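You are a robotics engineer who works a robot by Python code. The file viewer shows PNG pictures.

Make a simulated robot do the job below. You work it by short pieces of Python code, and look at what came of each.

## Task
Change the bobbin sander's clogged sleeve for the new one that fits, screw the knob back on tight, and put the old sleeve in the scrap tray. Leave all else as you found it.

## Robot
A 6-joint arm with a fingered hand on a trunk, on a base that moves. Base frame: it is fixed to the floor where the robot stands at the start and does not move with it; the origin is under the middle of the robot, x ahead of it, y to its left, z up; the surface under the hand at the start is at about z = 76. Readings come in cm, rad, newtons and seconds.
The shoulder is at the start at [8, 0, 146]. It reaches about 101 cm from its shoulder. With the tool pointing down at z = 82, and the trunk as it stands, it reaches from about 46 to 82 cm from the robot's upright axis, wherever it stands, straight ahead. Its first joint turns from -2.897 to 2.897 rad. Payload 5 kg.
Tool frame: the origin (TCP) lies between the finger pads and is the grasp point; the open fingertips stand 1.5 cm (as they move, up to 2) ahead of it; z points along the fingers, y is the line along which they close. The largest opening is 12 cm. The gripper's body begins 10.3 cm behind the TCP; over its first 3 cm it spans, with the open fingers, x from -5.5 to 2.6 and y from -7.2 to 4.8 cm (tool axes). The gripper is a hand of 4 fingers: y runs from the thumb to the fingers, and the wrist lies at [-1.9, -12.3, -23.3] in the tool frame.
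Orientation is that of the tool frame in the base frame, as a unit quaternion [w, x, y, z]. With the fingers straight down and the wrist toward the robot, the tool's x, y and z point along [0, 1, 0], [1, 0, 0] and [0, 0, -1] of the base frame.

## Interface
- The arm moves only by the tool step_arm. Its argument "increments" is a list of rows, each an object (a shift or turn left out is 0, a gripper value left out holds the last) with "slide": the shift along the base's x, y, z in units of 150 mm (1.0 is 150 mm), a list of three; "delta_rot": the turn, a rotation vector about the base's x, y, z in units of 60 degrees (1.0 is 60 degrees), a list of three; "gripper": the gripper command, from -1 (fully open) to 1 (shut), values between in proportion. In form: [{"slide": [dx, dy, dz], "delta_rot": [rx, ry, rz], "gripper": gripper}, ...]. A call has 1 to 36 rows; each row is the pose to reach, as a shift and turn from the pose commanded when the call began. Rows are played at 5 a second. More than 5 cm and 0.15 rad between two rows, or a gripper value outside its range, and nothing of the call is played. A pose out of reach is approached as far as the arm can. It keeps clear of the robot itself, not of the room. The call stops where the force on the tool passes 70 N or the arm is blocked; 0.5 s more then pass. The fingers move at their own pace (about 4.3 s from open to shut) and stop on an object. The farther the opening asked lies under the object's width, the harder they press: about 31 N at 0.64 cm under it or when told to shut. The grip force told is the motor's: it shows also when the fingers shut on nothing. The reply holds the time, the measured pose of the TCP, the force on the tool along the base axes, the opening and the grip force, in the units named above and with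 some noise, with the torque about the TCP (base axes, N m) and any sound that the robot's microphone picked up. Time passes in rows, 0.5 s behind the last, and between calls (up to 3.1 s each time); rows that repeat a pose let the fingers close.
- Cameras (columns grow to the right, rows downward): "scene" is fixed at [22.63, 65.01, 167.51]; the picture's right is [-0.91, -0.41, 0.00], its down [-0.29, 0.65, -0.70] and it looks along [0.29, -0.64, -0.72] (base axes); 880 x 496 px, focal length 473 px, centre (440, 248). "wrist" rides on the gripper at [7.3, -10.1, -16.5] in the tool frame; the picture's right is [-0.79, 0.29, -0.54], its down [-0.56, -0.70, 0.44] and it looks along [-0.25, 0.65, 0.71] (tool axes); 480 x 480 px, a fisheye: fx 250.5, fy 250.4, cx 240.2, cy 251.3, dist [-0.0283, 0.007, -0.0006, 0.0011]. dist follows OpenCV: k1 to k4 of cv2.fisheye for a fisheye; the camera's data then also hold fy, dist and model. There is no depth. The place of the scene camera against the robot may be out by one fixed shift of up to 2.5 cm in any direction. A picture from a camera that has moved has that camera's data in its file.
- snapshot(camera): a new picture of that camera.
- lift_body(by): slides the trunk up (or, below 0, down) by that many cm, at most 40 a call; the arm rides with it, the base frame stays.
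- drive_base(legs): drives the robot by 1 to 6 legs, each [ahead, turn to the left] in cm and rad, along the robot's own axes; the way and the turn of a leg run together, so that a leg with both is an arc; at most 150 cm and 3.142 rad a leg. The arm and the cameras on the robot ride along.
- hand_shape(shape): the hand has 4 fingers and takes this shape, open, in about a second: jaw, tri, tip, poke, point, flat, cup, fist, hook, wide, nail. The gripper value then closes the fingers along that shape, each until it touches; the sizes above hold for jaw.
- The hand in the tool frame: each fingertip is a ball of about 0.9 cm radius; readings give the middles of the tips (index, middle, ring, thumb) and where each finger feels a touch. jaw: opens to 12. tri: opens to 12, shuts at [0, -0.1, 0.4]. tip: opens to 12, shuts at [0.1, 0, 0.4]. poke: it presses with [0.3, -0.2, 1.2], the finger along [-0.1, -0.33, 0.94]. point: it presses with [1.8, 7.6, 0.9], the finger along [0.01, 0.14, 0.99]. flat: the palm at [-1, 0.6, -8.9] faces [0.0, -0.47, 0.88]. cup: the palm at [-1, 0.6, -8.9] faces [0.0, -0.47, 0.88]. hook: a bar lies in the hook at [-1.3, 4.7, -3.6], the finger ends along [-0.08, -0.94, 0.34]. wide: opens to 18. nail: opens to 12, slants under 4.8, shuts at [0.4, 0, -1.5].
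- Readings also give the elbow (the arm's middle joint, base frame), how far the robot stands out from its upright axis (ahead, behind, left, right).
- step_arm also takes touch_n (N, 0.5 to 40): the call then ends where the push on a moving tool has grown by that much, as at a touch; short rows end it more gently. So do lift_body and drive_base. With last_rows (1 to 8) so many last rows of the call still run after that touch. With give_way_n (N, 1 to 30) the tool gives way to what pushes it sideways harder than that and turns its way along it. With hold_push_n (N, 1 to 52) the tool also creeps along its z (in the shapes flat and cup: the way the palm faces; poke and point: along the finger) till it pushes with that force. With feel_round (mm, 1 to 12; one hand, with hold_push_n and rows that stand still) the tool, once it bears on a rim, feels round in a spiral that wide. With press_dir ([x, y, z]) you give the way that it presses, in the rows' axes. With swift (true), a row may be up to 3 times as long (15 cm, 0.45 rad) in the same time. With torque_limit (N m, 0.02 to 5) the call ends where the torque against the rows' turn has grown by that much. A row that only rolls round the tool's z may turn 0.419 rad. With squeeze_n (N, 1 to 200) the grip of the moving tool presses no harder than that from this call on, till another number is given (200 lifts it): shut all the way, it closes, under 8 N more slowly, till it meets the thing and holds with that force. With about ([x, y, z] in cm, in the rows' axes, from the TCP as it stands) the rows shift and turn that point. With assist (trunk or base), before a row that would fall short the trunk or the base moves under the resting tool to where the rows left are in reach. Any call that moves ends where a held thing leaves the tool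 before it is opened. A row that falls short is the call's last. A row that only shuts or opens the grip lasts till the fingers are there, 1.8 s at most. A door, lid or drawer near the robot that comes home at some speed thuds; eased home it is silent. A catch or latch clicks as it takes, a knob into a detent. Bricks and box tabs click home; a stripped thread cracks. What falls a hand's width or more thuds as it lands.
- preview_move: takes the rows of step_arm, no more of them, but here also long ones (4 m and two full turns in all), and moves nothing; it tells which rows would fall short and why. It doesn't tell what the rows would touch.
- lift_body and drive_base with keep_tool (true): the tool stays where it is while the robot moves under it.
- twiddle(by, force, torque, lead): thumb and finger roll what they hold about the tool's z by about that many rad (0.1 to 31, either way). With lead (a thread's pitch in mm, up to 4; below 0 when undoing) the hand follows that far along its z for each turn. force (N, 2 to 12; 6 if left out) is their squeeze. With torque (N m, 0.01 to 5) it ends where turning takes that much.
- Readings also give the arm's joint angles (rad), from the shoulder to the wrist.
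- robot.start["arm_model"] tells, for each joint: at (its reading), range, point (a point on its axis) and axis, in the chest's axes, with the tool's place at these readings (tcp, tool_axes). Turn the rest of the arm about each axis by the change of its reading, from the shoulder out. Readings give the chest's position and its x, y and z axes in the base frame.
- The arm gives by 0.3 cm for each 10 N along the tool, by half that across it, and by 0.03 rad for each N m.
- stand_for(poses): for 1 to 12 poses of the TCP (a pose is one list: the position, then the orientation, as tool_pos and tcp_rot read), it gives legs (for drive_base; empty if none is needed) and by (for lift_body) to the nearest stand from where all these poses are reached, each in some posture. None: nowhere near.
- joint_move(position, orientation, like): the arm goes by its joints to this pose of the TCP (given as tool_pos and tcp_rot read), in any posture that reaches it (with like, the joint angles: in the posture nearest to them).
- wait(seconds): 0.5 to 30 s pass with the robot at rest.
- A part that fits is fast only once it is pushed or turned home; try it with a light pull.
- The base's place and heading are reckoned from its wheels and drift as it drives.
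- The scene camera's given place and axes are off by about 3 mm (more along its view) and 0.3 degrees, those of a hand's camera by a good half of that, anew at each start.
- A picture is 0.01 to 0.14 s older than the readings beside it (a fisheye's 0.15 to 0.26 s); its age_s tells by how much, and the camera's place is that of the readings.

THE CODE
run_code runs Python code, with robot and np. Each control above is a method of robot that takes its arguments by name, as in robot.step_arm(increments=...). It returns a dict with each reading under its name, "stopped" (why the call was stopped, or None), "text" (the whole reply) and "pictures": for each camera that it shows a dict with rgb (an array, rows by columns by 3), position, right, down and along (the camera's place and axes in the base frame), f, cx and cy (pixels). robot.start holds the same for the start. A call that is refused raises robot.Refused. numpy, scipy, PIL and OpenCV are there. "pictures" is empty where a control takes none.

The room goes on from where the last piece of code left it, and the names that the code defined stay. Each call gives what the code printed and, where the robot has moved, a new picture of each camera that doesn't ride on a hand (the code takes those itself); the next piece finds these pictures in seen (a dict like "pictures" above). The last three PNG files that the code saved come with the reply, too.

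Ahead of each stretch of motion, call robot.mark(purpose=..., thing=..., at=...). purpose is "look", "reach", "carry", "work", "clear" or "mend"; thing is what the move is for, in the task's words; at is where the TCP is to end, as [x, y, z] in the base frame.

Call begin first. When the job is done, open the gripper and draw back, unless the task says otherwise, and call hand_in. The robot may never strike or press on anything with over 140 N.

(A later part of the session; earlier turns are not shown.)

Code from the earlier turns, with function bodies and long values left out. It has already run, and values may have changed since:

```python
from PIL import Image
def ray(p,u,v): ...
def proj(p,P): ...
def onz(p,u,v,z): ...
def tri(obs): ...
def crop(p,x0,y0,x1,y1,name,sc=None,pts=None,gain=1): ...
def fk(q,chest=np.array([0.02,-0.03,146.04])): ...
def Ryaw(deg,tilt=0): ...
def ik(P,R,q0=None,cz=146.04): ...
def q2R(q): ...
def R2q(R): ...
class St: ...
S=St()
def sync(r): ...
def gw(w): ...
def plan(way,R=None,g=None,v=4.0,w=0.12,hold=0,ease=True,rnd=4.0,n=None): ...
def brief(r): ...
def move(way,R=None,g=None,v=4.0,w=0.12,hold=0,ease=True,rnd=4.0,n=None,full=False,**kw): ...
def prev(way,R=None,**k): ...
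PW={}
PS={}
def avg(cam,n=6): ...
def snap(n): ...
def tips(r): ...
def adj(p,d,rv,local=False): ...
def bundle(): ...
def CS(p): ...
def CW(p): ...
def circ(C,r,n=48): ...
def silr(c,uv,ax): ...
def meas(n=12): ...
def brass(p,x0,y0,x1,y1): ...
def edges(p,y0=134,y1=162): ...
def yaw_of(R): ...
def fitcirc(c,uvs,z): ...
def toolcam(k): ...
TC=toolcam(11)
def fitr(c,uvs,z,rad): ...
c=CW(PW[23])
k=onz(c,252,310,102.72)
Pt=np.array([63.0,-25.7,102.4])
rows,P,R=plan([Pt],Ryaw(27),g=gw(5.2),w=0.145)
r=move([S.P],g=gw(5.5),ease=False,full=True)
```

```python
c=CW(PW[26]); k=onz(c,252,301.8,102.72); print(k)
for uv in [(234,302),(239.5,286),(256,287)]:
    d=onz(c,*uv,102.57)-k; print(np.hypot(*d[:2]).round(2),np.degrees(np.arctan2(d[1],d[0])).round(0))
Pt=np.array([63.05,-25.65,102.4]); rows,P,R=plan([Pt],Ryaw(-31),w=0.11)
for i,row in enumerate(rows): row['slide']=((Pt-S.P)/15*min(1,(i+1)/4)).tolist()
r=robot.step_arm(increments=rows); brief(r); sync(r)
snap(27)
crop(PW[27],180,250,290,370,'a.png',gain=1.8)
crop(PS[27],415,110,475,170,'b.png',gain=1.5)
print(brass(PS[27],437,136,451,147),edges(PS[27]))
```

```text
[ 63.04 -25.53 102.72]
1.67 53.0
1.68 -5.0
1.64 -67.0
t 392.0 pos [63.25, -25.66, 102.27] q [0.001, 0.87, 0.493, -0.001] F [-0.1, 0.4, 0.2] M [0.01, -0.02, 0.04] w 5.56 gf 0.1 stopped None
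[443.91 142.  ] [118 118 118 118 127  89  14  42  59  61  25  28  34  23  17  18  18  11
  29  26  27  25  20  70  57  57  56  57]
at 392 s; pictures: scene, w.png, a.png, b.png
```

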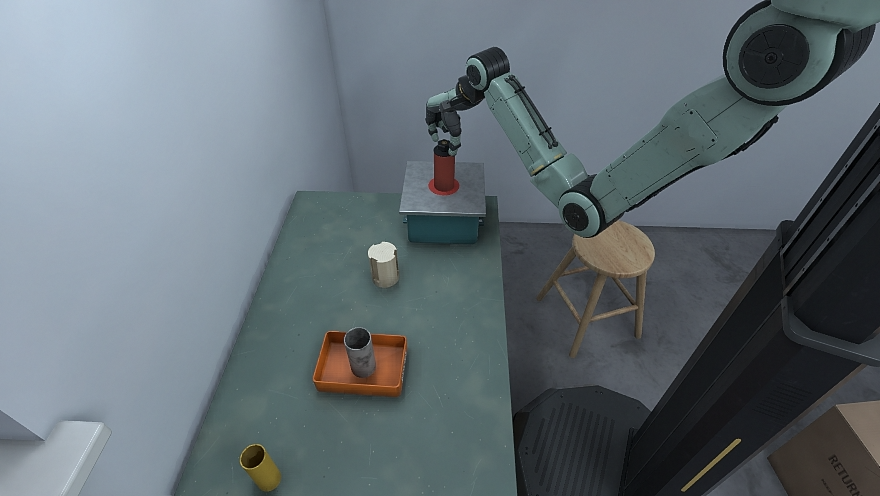

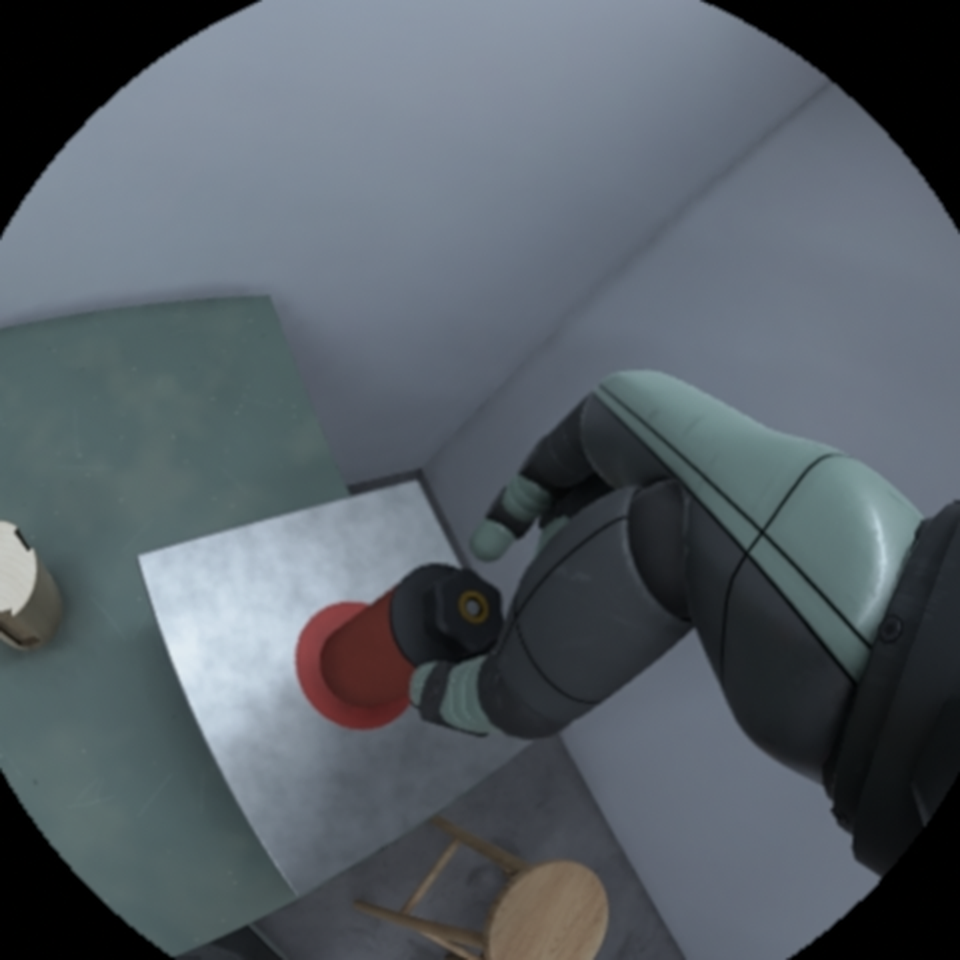

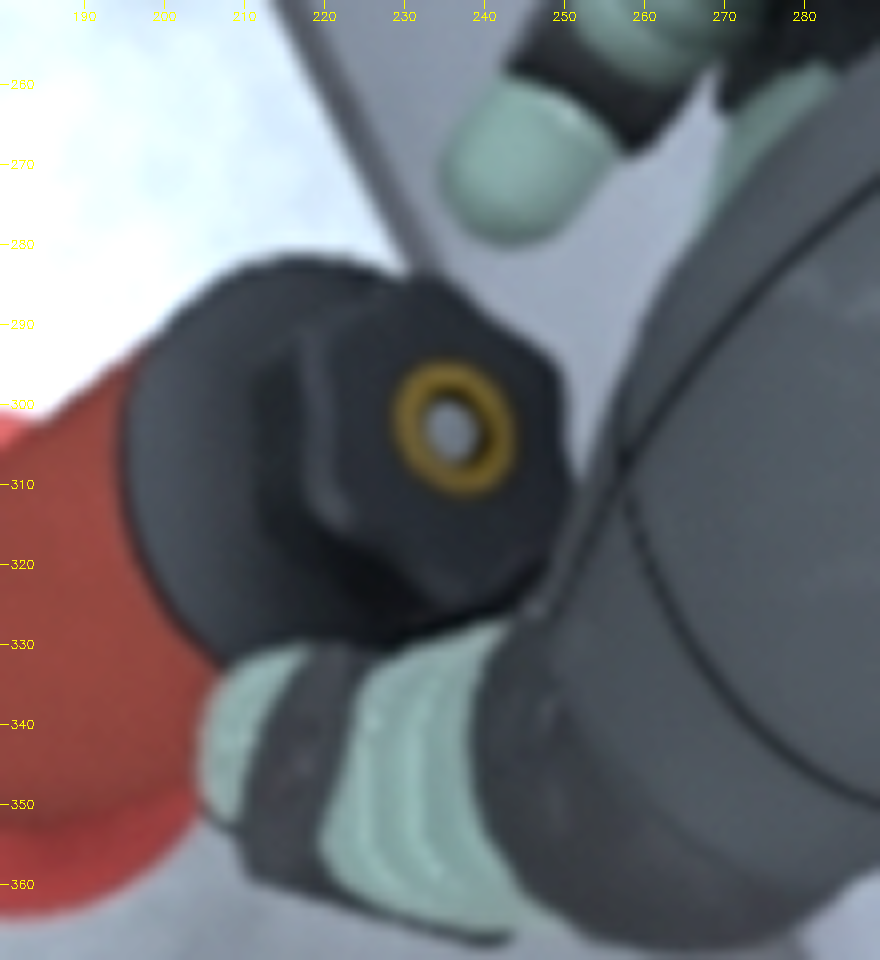

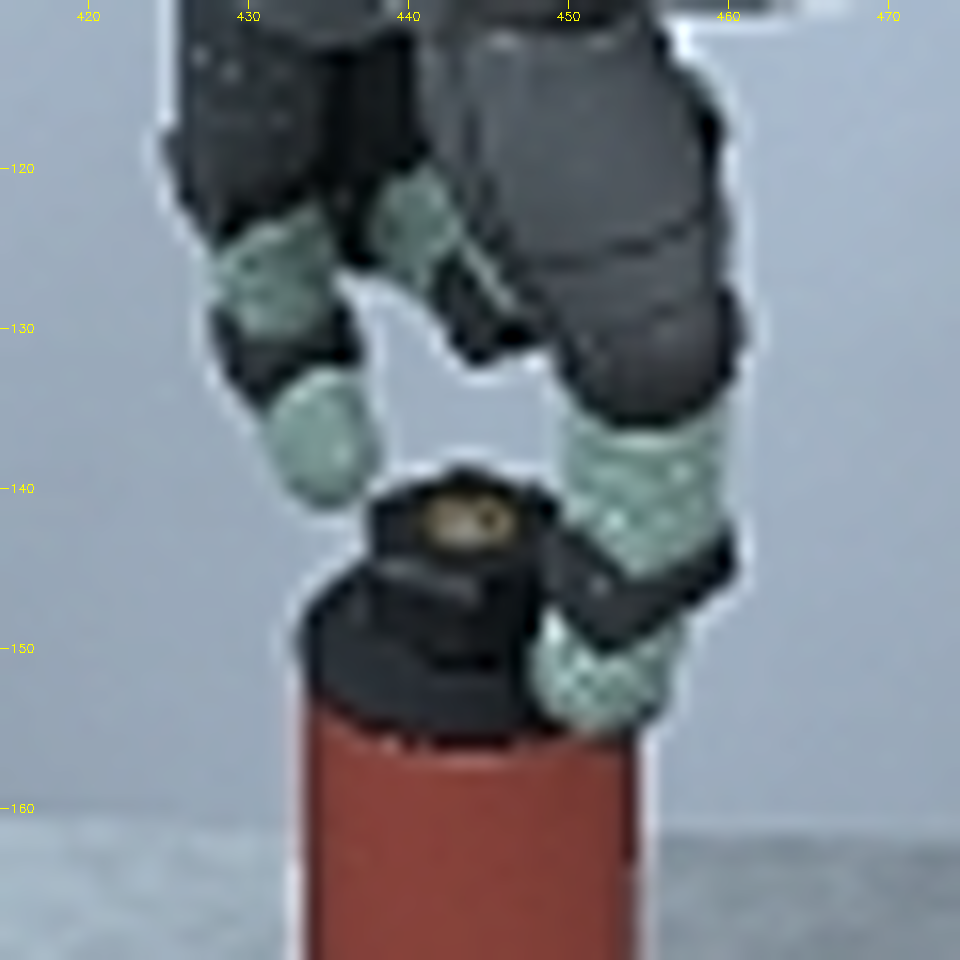

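```python
kt=onz(TC,236.2,303,-0.42); print(kt)
robot.mark(purpose='work',thing='knob of the bobbin sander',at=[63.05,-25.6,102.35])
P=S.P+S.R@np.array([kt[0],kt[1]+.05,-0.1])
r=move([P],g=gw(1.2),ease=False,hold=2,squeeze_n=200,full=True)
snap(28)
r=move([S.P],Ryaw(yaw_of(S.R)-20),w=0.045,ease=False,torque_limit=0.45,full=True)
print(yaw_of(q2R(r['tcp_rot'])))
snap(29)
crop(PW[28],180,250,290,370,'c.png',gain=1.8)
crop(PW[29],180,250,290,370,'a.png',gain=1.8)
crop(PS[29],415,110,475,170,'b.png',gain=1.5)
```

```text
[ 0.09 -0.27 -0.42]
time_s: 393.1
tool_pos: [63.03, -25.49, 102.41]
tcp_rot: [0.0, 0.871, 0.491, 0.0]
contact_force: [1.2, -1.0, 0.0]
mean force: [0.56, -0.38, 0.41]
moment: [-0.01, -0.05, 0.03]
grip_width: 2.86
grasp_force: 31.2
shape: tip
fingertips: [[0.11, 2.54, 0.45], [-1.06, -0.41, -5.75], [-3.26, -0.83, -6.66], [-0.01, -2.36, 0.3]]
touch: [[-0.18, 1.9, 0.53], -, -, [-0.02, -1.64, 0.19]]
joint angles: [0.445, 0.367, 0.0, 1.817, -0.059, -1.539, 0.079]
elbow: [24.49, -7.96, 109.27]
joints allow a turn about the tool's z of: [1.396, -1.92]
trunk travel left (down, up): [-73.9, 10.1]
robot x, y, heading: [-0.72, -0.04, 0.0]
stands out: [68.5, 29.6, 33.8, 33.8]
chest position: [-0.07, -0.04, 145.82]
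chest axes: [[1.0, 0.0, 0.0], [0.0, 1.0, 0.0], [0.0, 0.0, 1.0]]
time_s: 395.2
tool_pos: [63.46, -25.36, 102.4]
tcp_rot: [-0.002, 0.942, 0.336, 0.003]
contact_force: [3.9, 1.9, 0.2]
moment: [-0.07, -0.04, 0.27]
grip_width: 2.48
grasp_force: 30.6
shape: tip
fingertips: [[0.53, 2.06, 0.44], [-1.09, -0.24, -7.09], [-3.3, -0.64, -7.83], [-0.19, -2.18, 0.36]]
touch: [[0.25, 1.7, 0.58], -, -, [-0.26, -1.55, 0.27]]
joint angles: [0.361, 0.382, 0.0, 1.791, -0.3, -1.592, 0.429]
elbow: [25.74, -6.43, 109.7]
joints allow a turn about the tool's z of: [1.047, -2.269]
trunk travel left (down, up): [-73.9, 10.1]
robot x, y, heading: [-0.71, -0.04, 0.0]
stands out: [68.3, 29.6, 33.8, 33.8]
chest position: [0.18, 0.05, 145.92]
chest axes: [[1.0, 0.0001, -0.0008], [-0.0001, 1.0, -0.0003], [0.0008, 0.0003, 1.0]]
-50.738244497970435
at 395 s; pictures: scene, c.png, a.png, b.png
```

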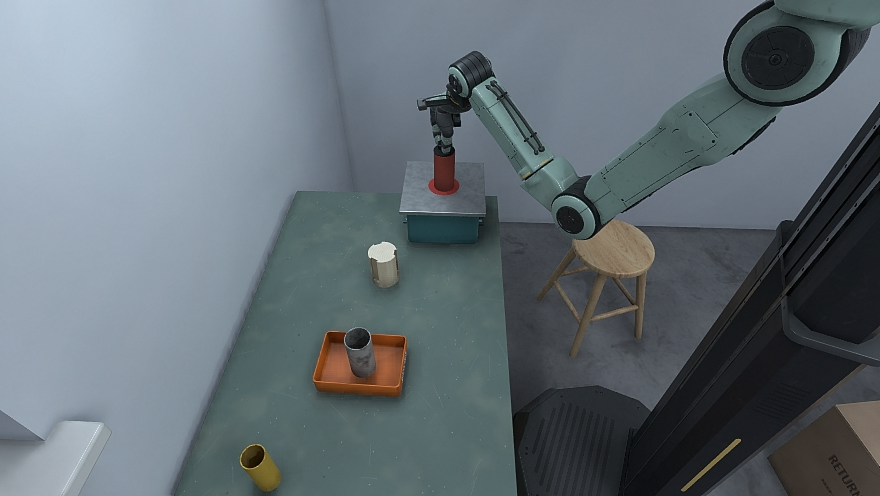

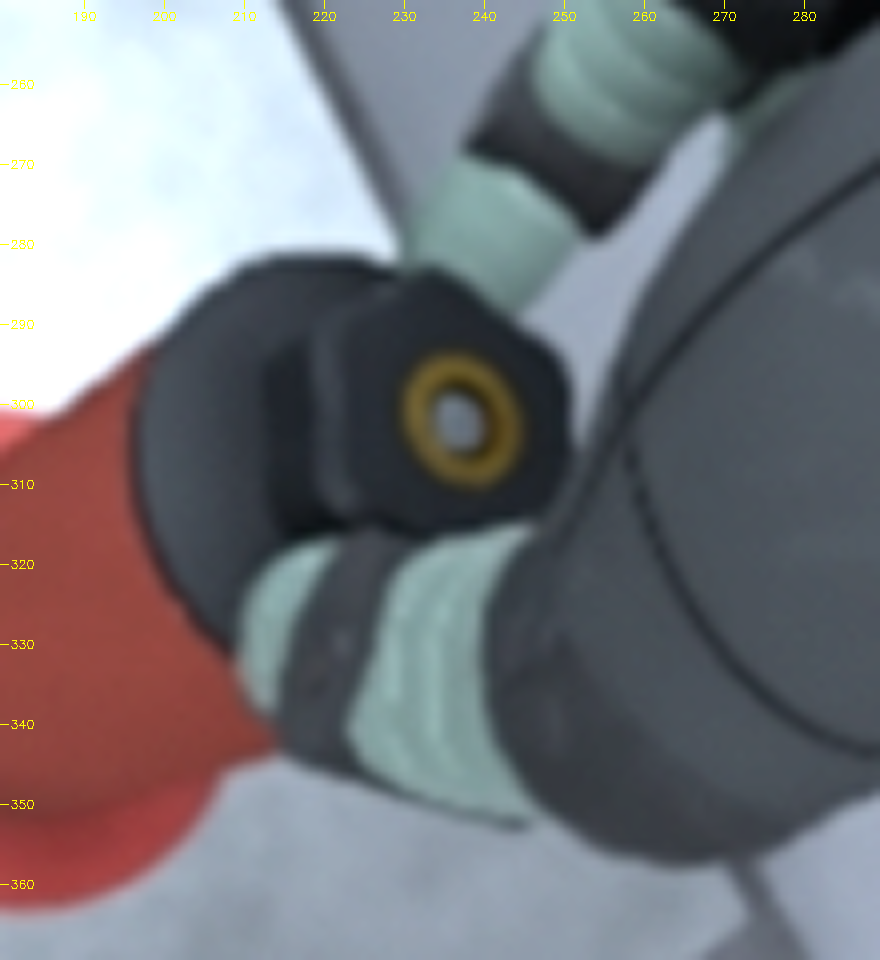

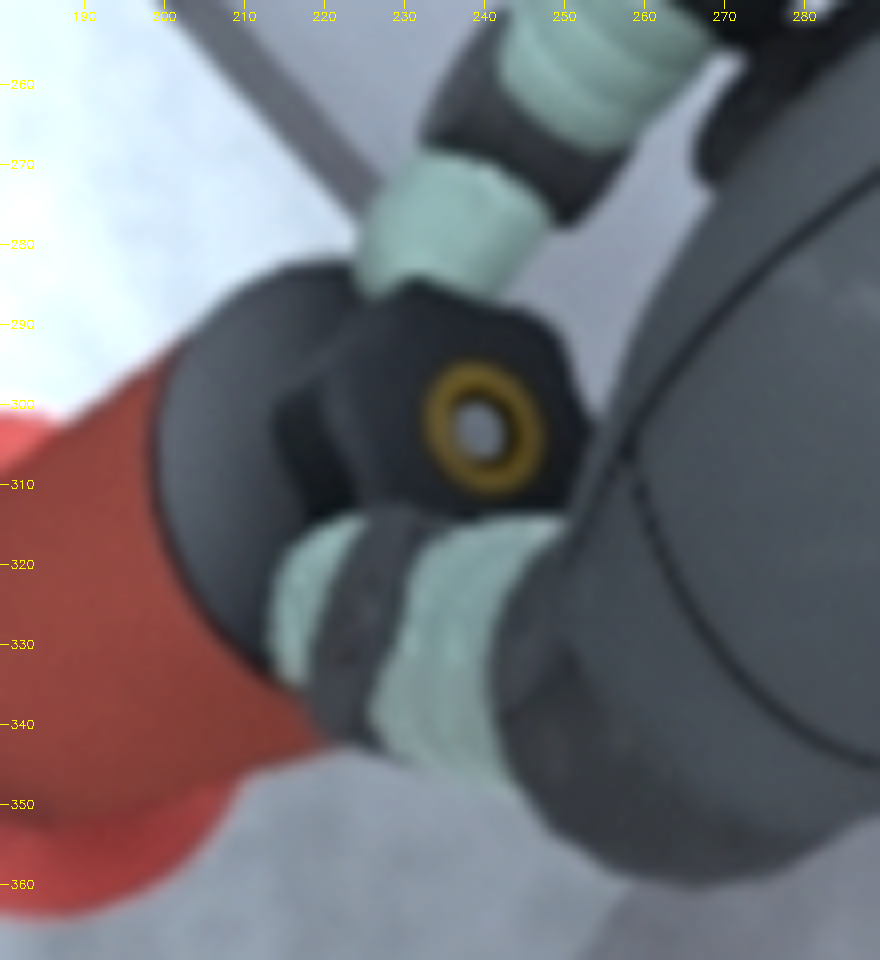

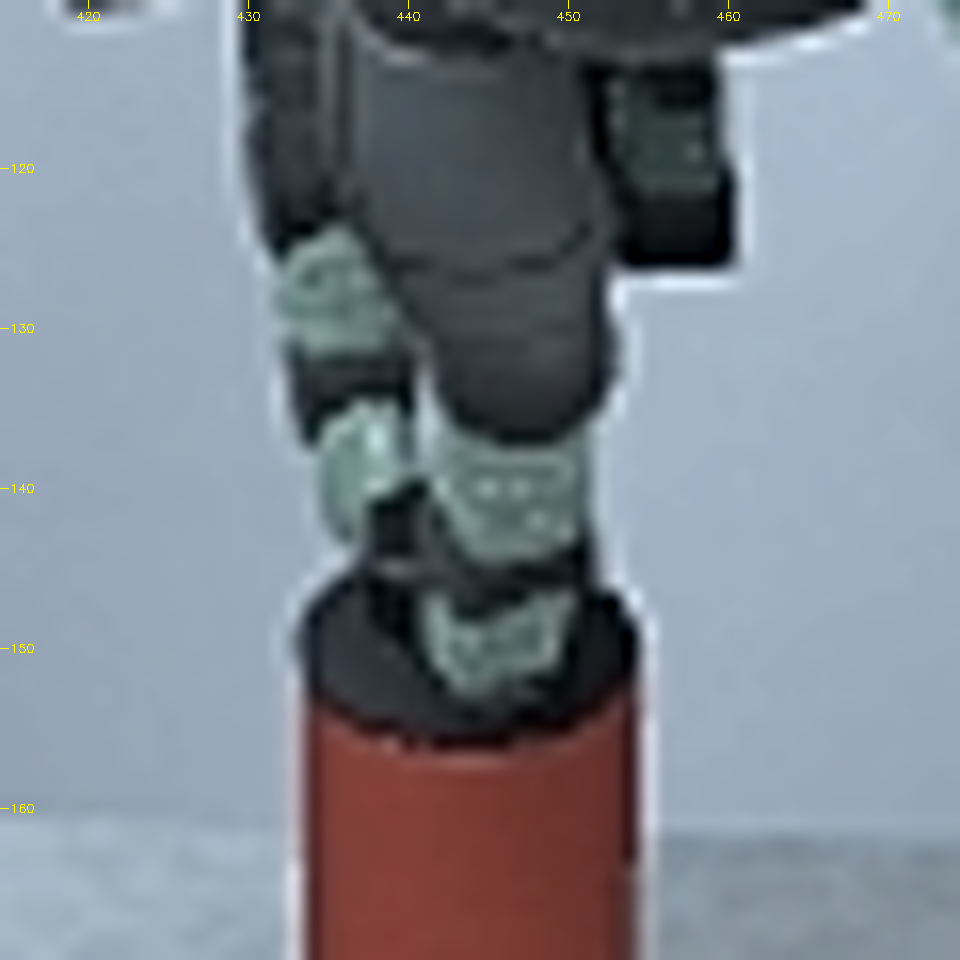

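```python
robot.mark(purpose='reach',thing='knob of the bobbin sander',at=[63.05,-25.55,102.35])
r=move([S.P],g=gw(5),ease=False); sync(r)
r=move([[63.05,-25.55,104.8]],Ryaw(-42),g=gw(8),v=1.2)
r=robot.hand_shape(shape='tri'); brief(r)
r=move([[63.05,-25.55,102.35]],g=gw(4.6),n=10,full=True)
snap(30)
crop(PW[30],180,250,290,370,'a.png',gain=1.8)
crop(PS[30],415,110,475,170,'b.png',gain=1.5)
print(brass(PW[30],224,290,250,316),onz(TC,*brass(PW[30],224,290,250,316),-0.38))
```

```text
t 397.6 pos [63.47, -25.37, 102.37] q [0.0, 0.94, 0.341, 0.005] F [-0.2, 0.5, -0.1] M [0.02, 0.02, -0.03] w 5.02 gf 0.0 stopped None
t 398.6 pos [62.77, -25.61, 104.76] q [-0.001, 0.917, 0.4, -0.004] F [0.3, 0.4, 0.4] M [0.02, -0.06, 0.0] w 7.86 gf 0.0 stopped None
t 399.5 pos [62.77, -25.61, 104.74] q [-0.001, 0.917, 0.4, -0.004] F [-0.5, -0.7, 0.1] M [0.0, 0.03, -0.01] w 11.12 gf 0.1 stopped None
time_s: 403.4
tool_pos: [62.72, -25.66, 102.56]
tcp_rot: [-0.001, 0.917, 0.398, -0.003]
contact_force: [-0.2, -0.1, 0.0]
moment: [0.01, -0.03, 0.0]
grip_width: 4.48
grasp_force: 0.0
shape: tri
fingertips: [[1.1, 3.11, 0.49], [-1.11, 3.27, 0.37], [-3.33, -0.79, -6.53], [-0.06, -3.28, 0.4]]
joint angles: [0.396, 0.372, 0.0, 1.813, -0.213, -1.576, 0.284]
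elbow: [24.75, -7.0, 109.45]
joints allow a turn about the tool's z of: [1.222, -2.094]
trunk travel left (down, up): [-73.9, 10.1]
robot x, y, heading: [-0.72, -0.04, 0.0]
stands out: [69.0, 29.6, 33.8, 33.8]
chest position: [-0.06, -0.01, 145.89]
chest axes: [[1.0, 0.0, -0.0001], [0.0, 1.0, 0.0001], [0.0001, -0.0001, 1.0]]
[234.92 298.11] [ 0.32  0.09 -0.38]
at 403 s; pictures: scene, w.png, a.png, b.png
```

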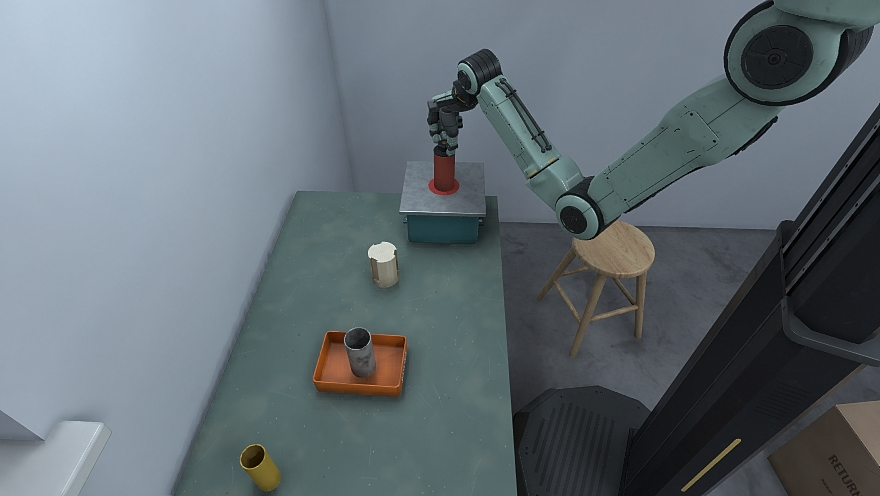

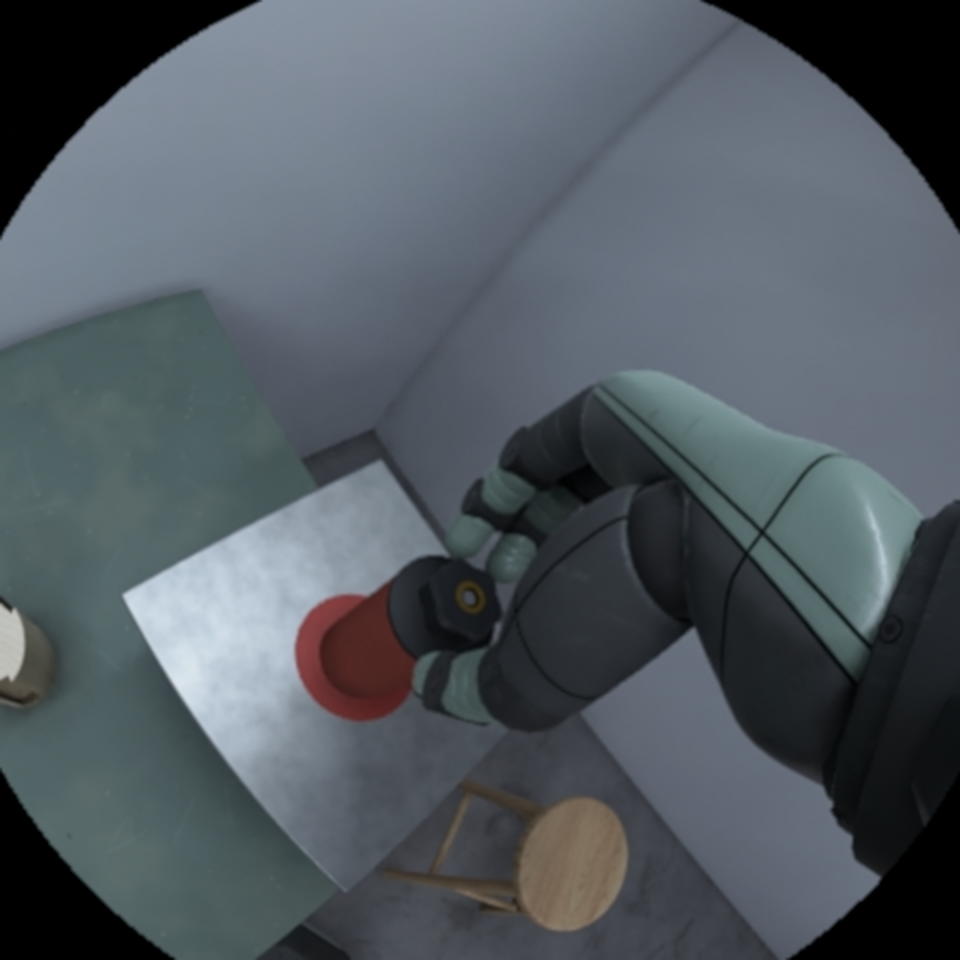

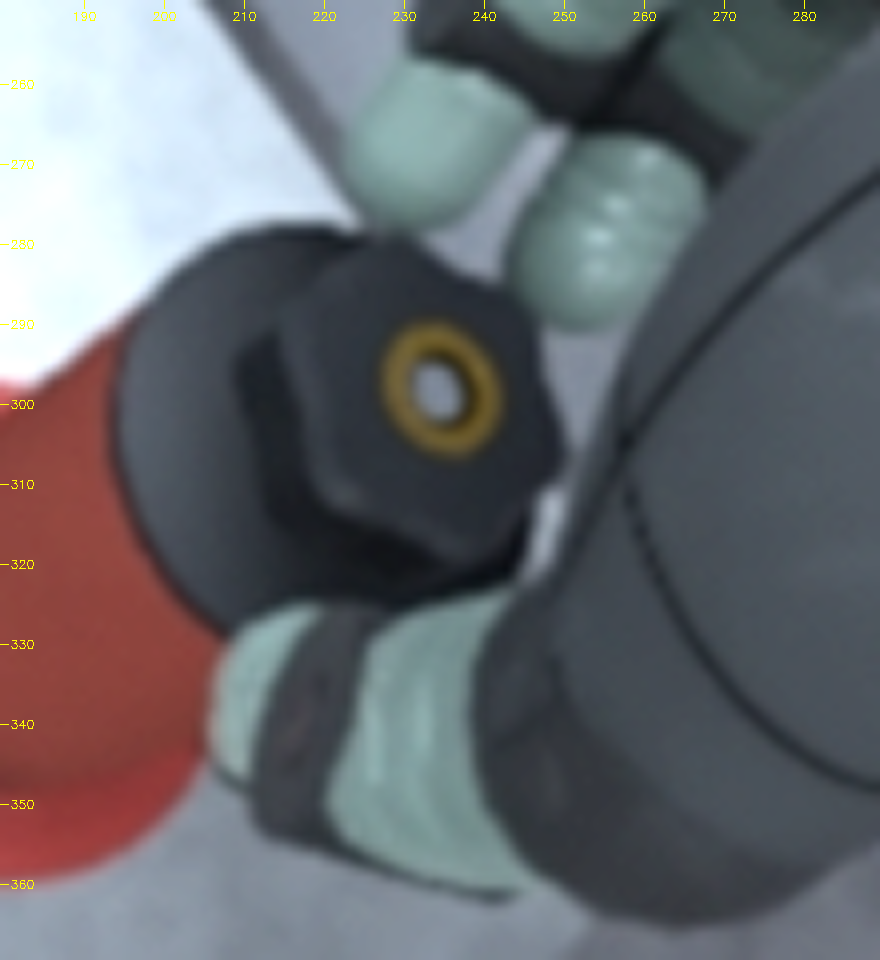

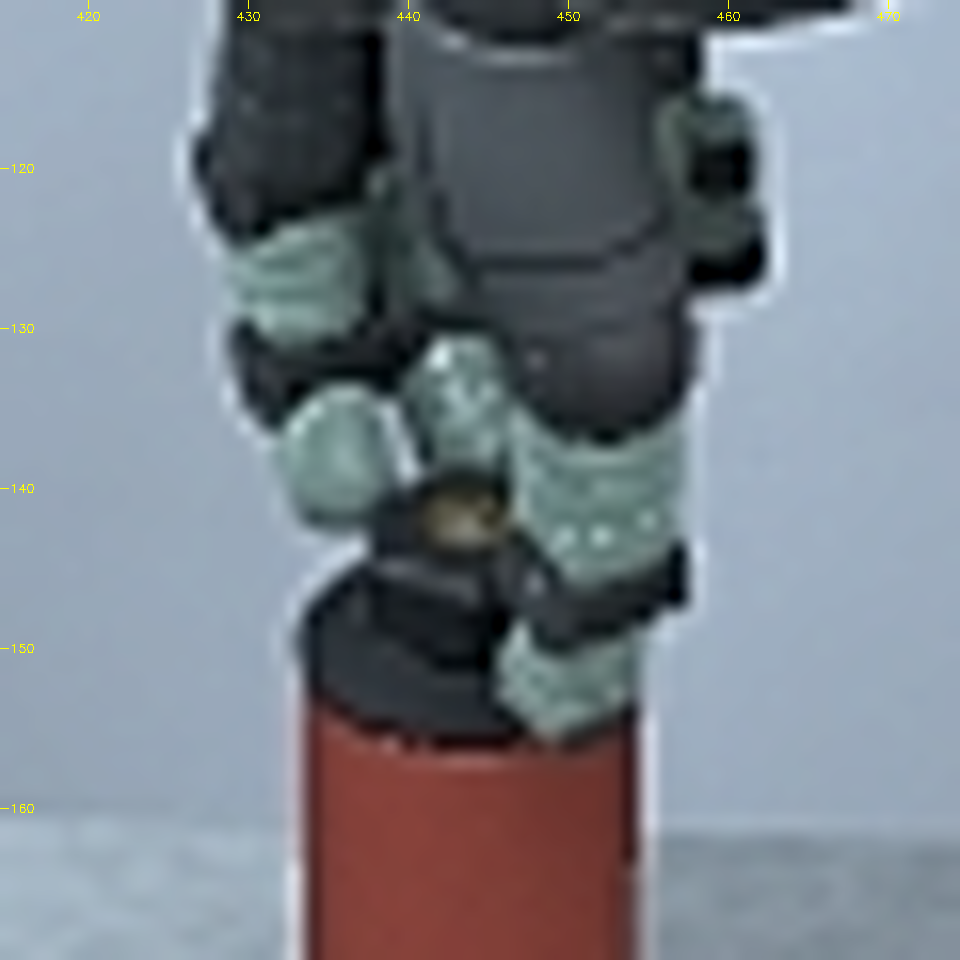

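```python
sync(S.last)
robot.mark(purpose='work',thing='knob of the bobbin sander',at=[63.0,-25.6,102.35])
P=S.P+S.R@np.array([0.2,0.25,0.17])
r=move([P],g=gw(1.0),ease=False,hold=2,squeeze_n=200,full=True)
snap(31)
r=move([S.P],Ryaw(yaw_of(S.R)-28),w=0.045,ease=False,torque_limit=0.5,full=True)
print(yaw_of(q2R(r['tcp_rot'])))
snap(32)
crop(PW[31],180,250,290,370,'c.png',gain=1.8)
crop(PW[32],180,250,290,370,'a.png',gain=1.8)
crop(PS[32],415,110,475,170,'b.png',gain=1.5)
```

```text
time_s: 404.5
tool_pos: [62.9, -25.66, 102.1]
tcp_rot: [-0.001, 0.917, 0.398, -0.003]
contact_force: [-1.3, 1.6, 0.3]
mean force: [-0.23, 0.83, 0.4]
moment: [0.01, 0.0, -0.05]
grip_width: 2.58
grasp_force: 26.4
shape: tri
fingertips: [[1.09, 2.1, 0.53], [-1.1, 2.17, 0.42], [-3.31, -0.81, -6.72], [0.07, -2.13, 0.33]]
touch: [[0.79, 1.68, 0.5], [-0.9, 1.48, 0.37], -, [-0.19, -1.64, 0.34]]
joint angles: [0.394, 0.372, 0.0, 1.803, -0.215, -1.567, 0.288]
elbow: [25.01, -7.31, 109.53]
joints allow a turn about the tool's z of: [1.222, -2.094]
trunk travel left (down, up): [-73.9, 10.1]
robot x, y, heading: [-0.72, -0.04, 0.0]
stands out: [68.7, 29.6, 33.8, 33.8]
chest position: [-0.06, 0.02, 145.88]
chest axes: [[1.0, 0.0001, -0.0001], [-0.0001, 1.0, -0.0002], [0.0001, 0.0002, 1.0]]
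time_s: 406.9
tool_pos: [63.32, -25.31, 102.06]
tcp_rot: [0.0, 0.962, 0.271, 0.0]
contact_force: [3.3, 1.9, -0.6]
moment: [-0.05, 0.0, 0.46]
grip_width: 2.27
grasp_force: 31.3
shape: tri
fingertips: [[1.07, 1.82, 0.39], [-1.18, 2.23, 0.46], [-3.29, -0.47, -7.84], [-0.34, -2.05, 0.33]]
touch: [[0.68, 1.4, 0.36], [-1.14, 1.69, 0.52], -, [-0.48, -1.45, 0.35]]
joint angles: [0.325, 0.398, 0.0, 1.758, -0.398, -1.627, 0.565]
elbow: [26.21, -6.35, 109.85]
joints allow a turn about the tool's z of: [0.873, -2.443]
trunk travel left (down, up): [-73.9, 10.1]
robot x, y, heading: [-0.73, -0.04, 0.0]
stands out: [68.3, 29.6, 33.8, 33.8]
chest position: [-0.01, -0.02, 145.89]
chest axes: [[1.0, -0.0004, -0.0005], [0.0004, 1.0, 0.0001], [0.0005, -0.0001, 1.0]]
stopped in row 8: the torque grew by the amount asked; the commanded pose is now the measured one
-58.534436055799084
at 407 s; pictures: scene, c.png, a.png, b.png
```

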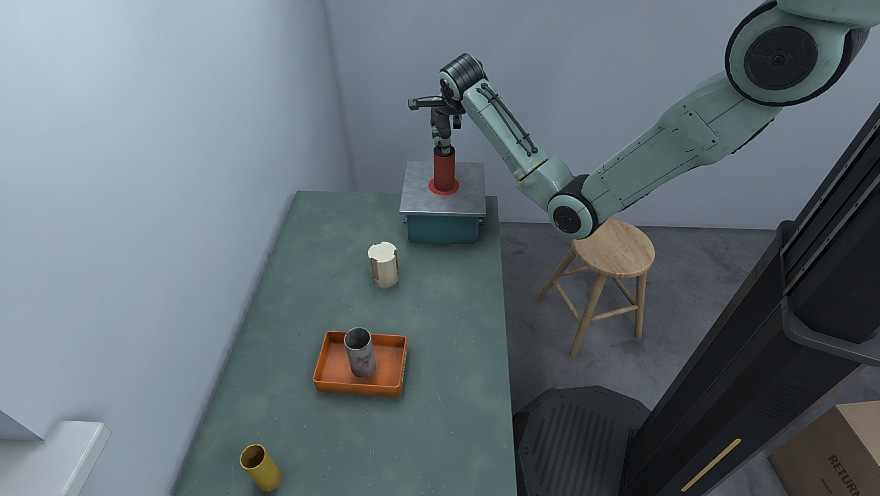

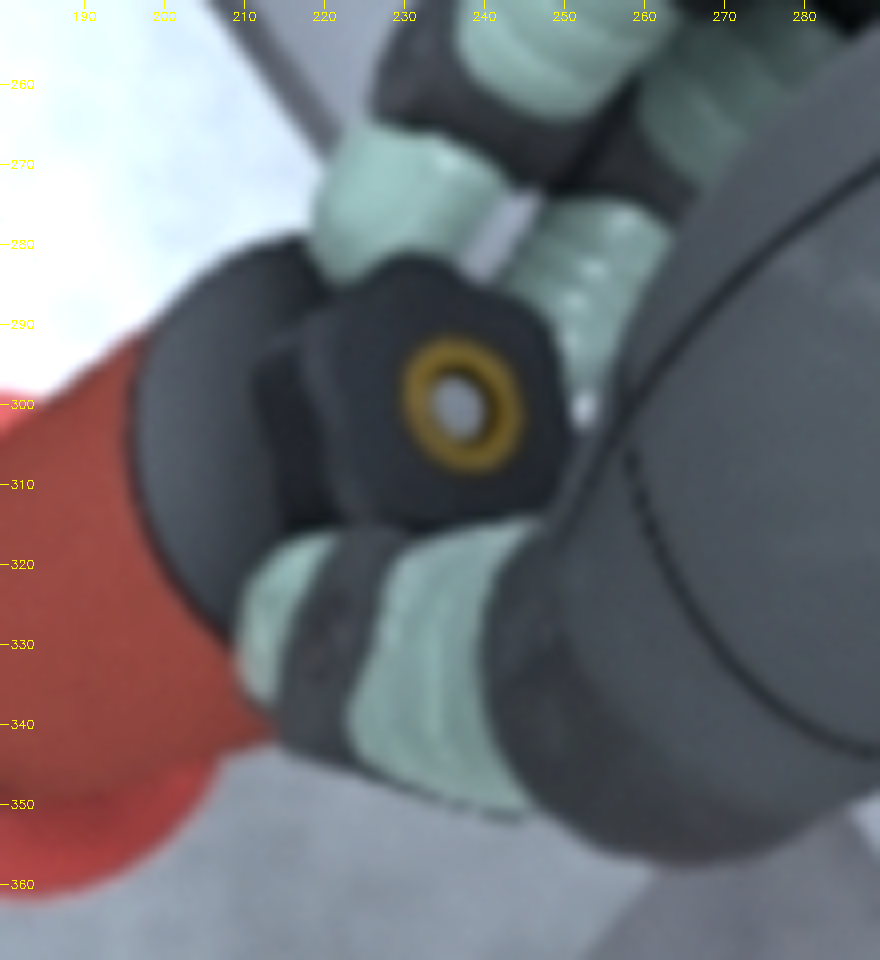

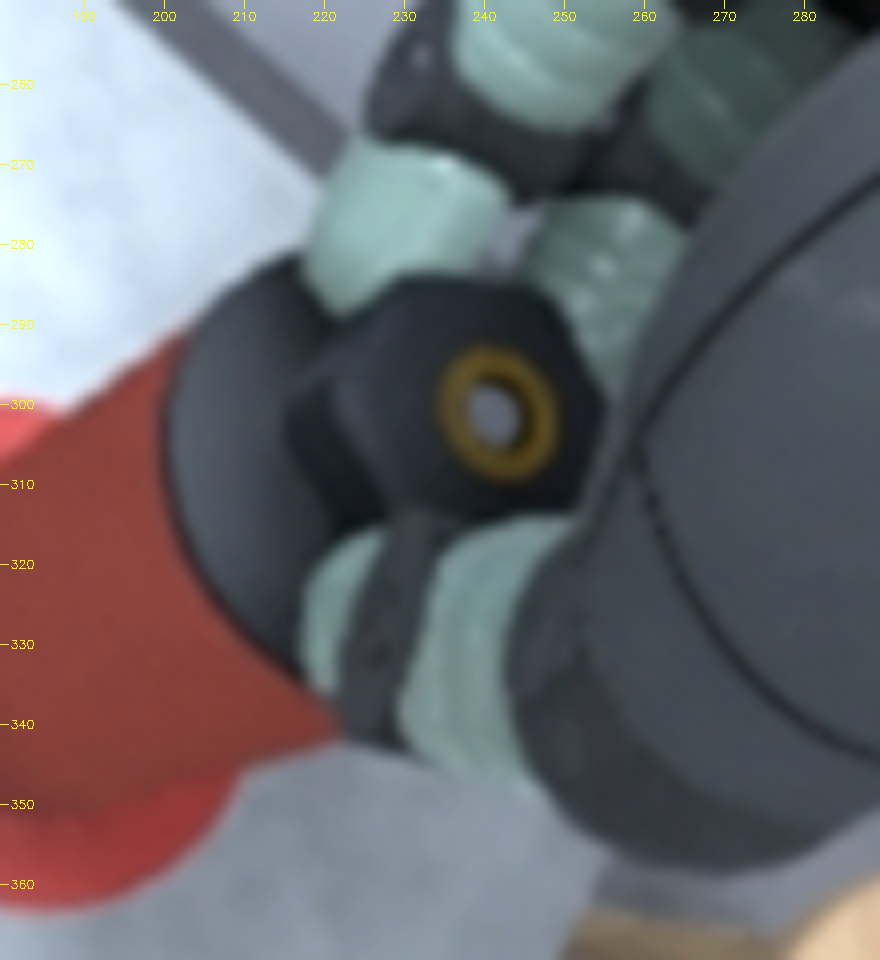

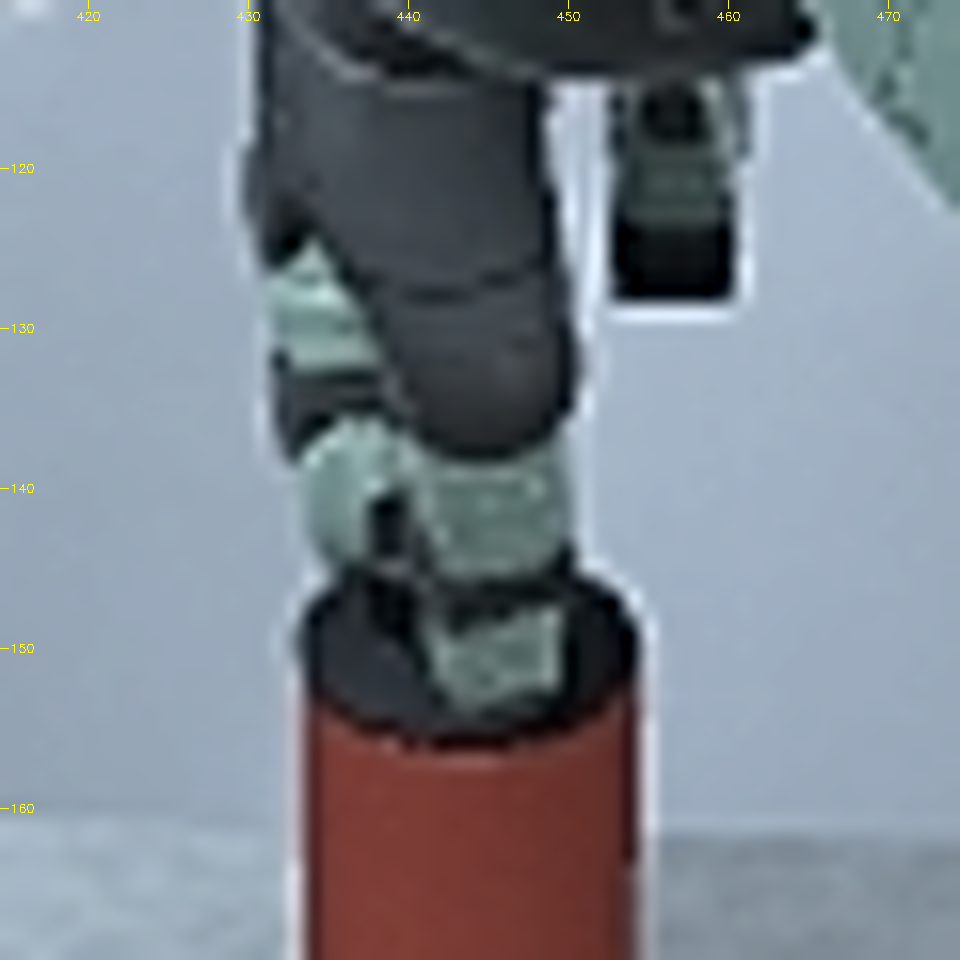

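```python
robot.mark(purpose='clear',thing='knob of the bobbin sander',at=[55,-30,116])
r=move([S.P],g=gw(6),ease=False)
r=move([S.P+[0,0,9],[55,-30,116]],Ryaw(-35),g=-1,rnd=5,v=2.2,full=True)
snap(33)
crop(PS[33],410,125,480,200,'b.png',gain=1.5)
print(brass(PS[33],437,136,451,147),edges(PS[33]))
d=np.abs(PS[33]['rgb'].astype(int)-PS[1]['rgb'].astype(int)).max(2)
Image.fromarray(np.clip(d*4,0,255).astype(np.uint8)).save('a.png')
```

```text
t 408.6 pos [63.19, -25.53, 102.08] q [-0.001, 0.965, 0.263, -0.002] F [-0.7, 0.3, -0.2] M [0.0, 0.0, -0.01] w 6.06 gf 0.0 stopped None
time_s: 411.6
tool_pos: [54.94, -30.2, 116.31]
tcp_rot: [0.003, 0.89, 0.456, 0.002]
contact_force: [-0.4, -1.2, 0.3]
moment: [0.01, 0.0, -0.03]
grip_width: 11.42
grasp_force: 0.0
shape: tri
fingertips: [[1.1, 6.85, 0.4], [-1.12, 6.87, 0.46], [-3.26, -0.93, -6.66], [0.04, -6.9, 0.18]]
joint angles: [0.602, 0.499, 0.0, 2.117, -0.012, -1.965, 0.012]
elbow: [26.76, -12.74, 112.06]
joints allow a turn about the tool's z of: [0.349, -0.698]
trunk travel left (down, up): [-73.9, 10.1]
robot x, y, heading: [-0.72, -0.04, 0.0]
stands out: [62.5, 29.6, 33.8, 37.4]
chest position: [-0.06, -0.01, 145.89]
chest axes: [[1.0, 0.0, -0.0001], [0.0, 1.0, 0.0001], [0.0001, -0.0001, 1.0]]
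[443.91 141.96] [120 120 120 120 128  93  36  68  88  92  45  50  60  34  21  24  25  17
  39  36  36  36  20  72  59  59  59  59]
at 412 s; pictures: scene, w.png, b.png, a.png
```

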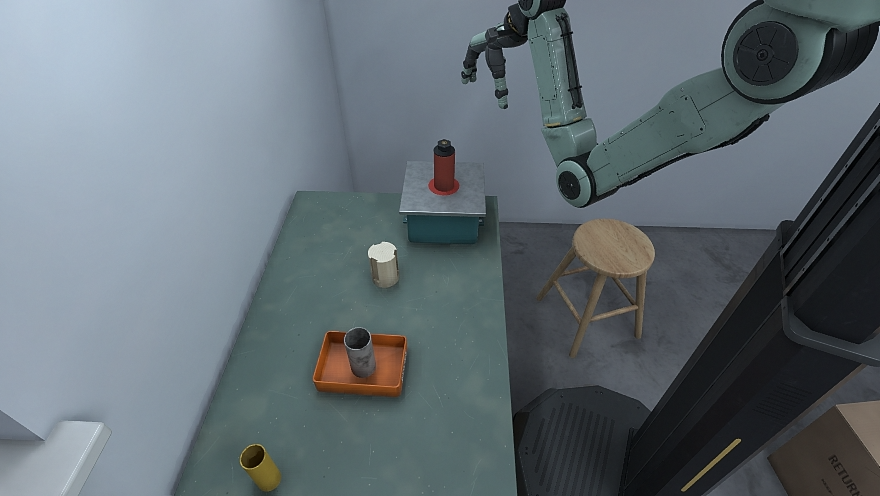

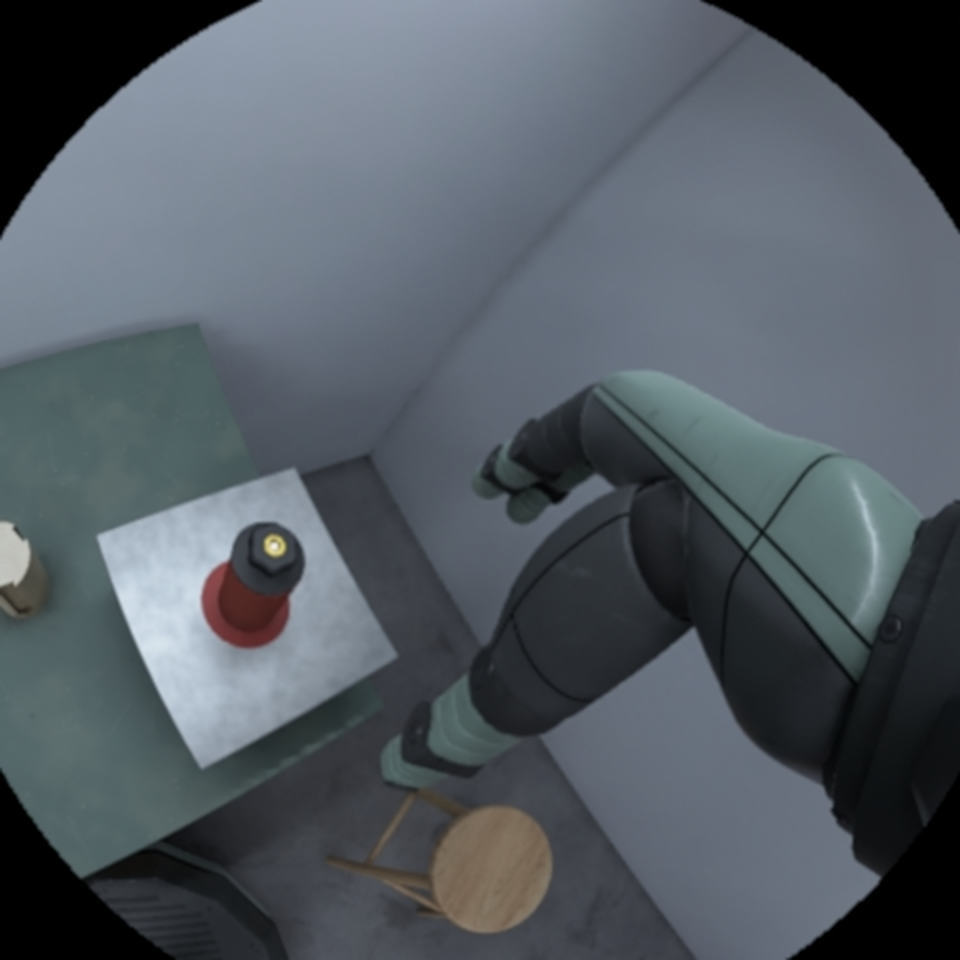

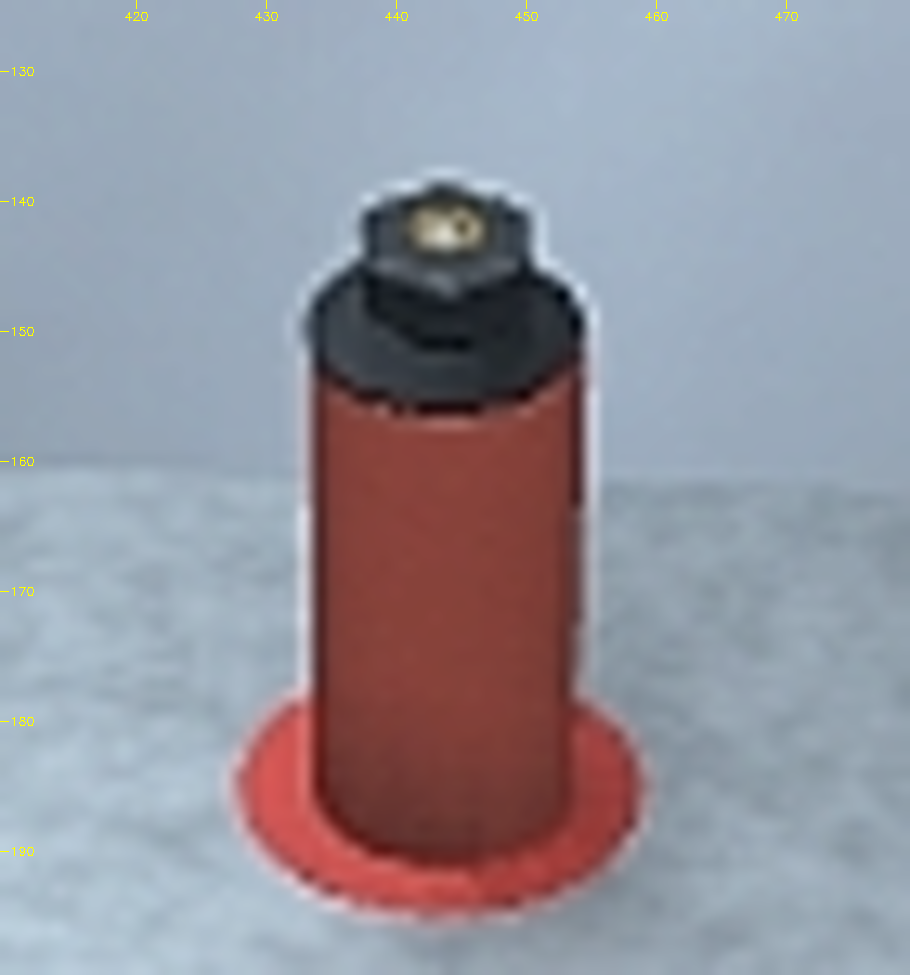

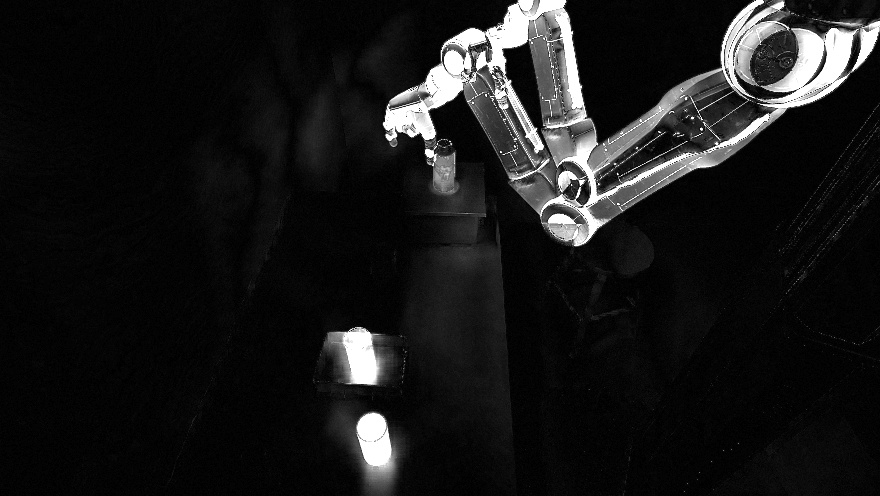

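Request:
hand_in()

```text
Handed in.
```

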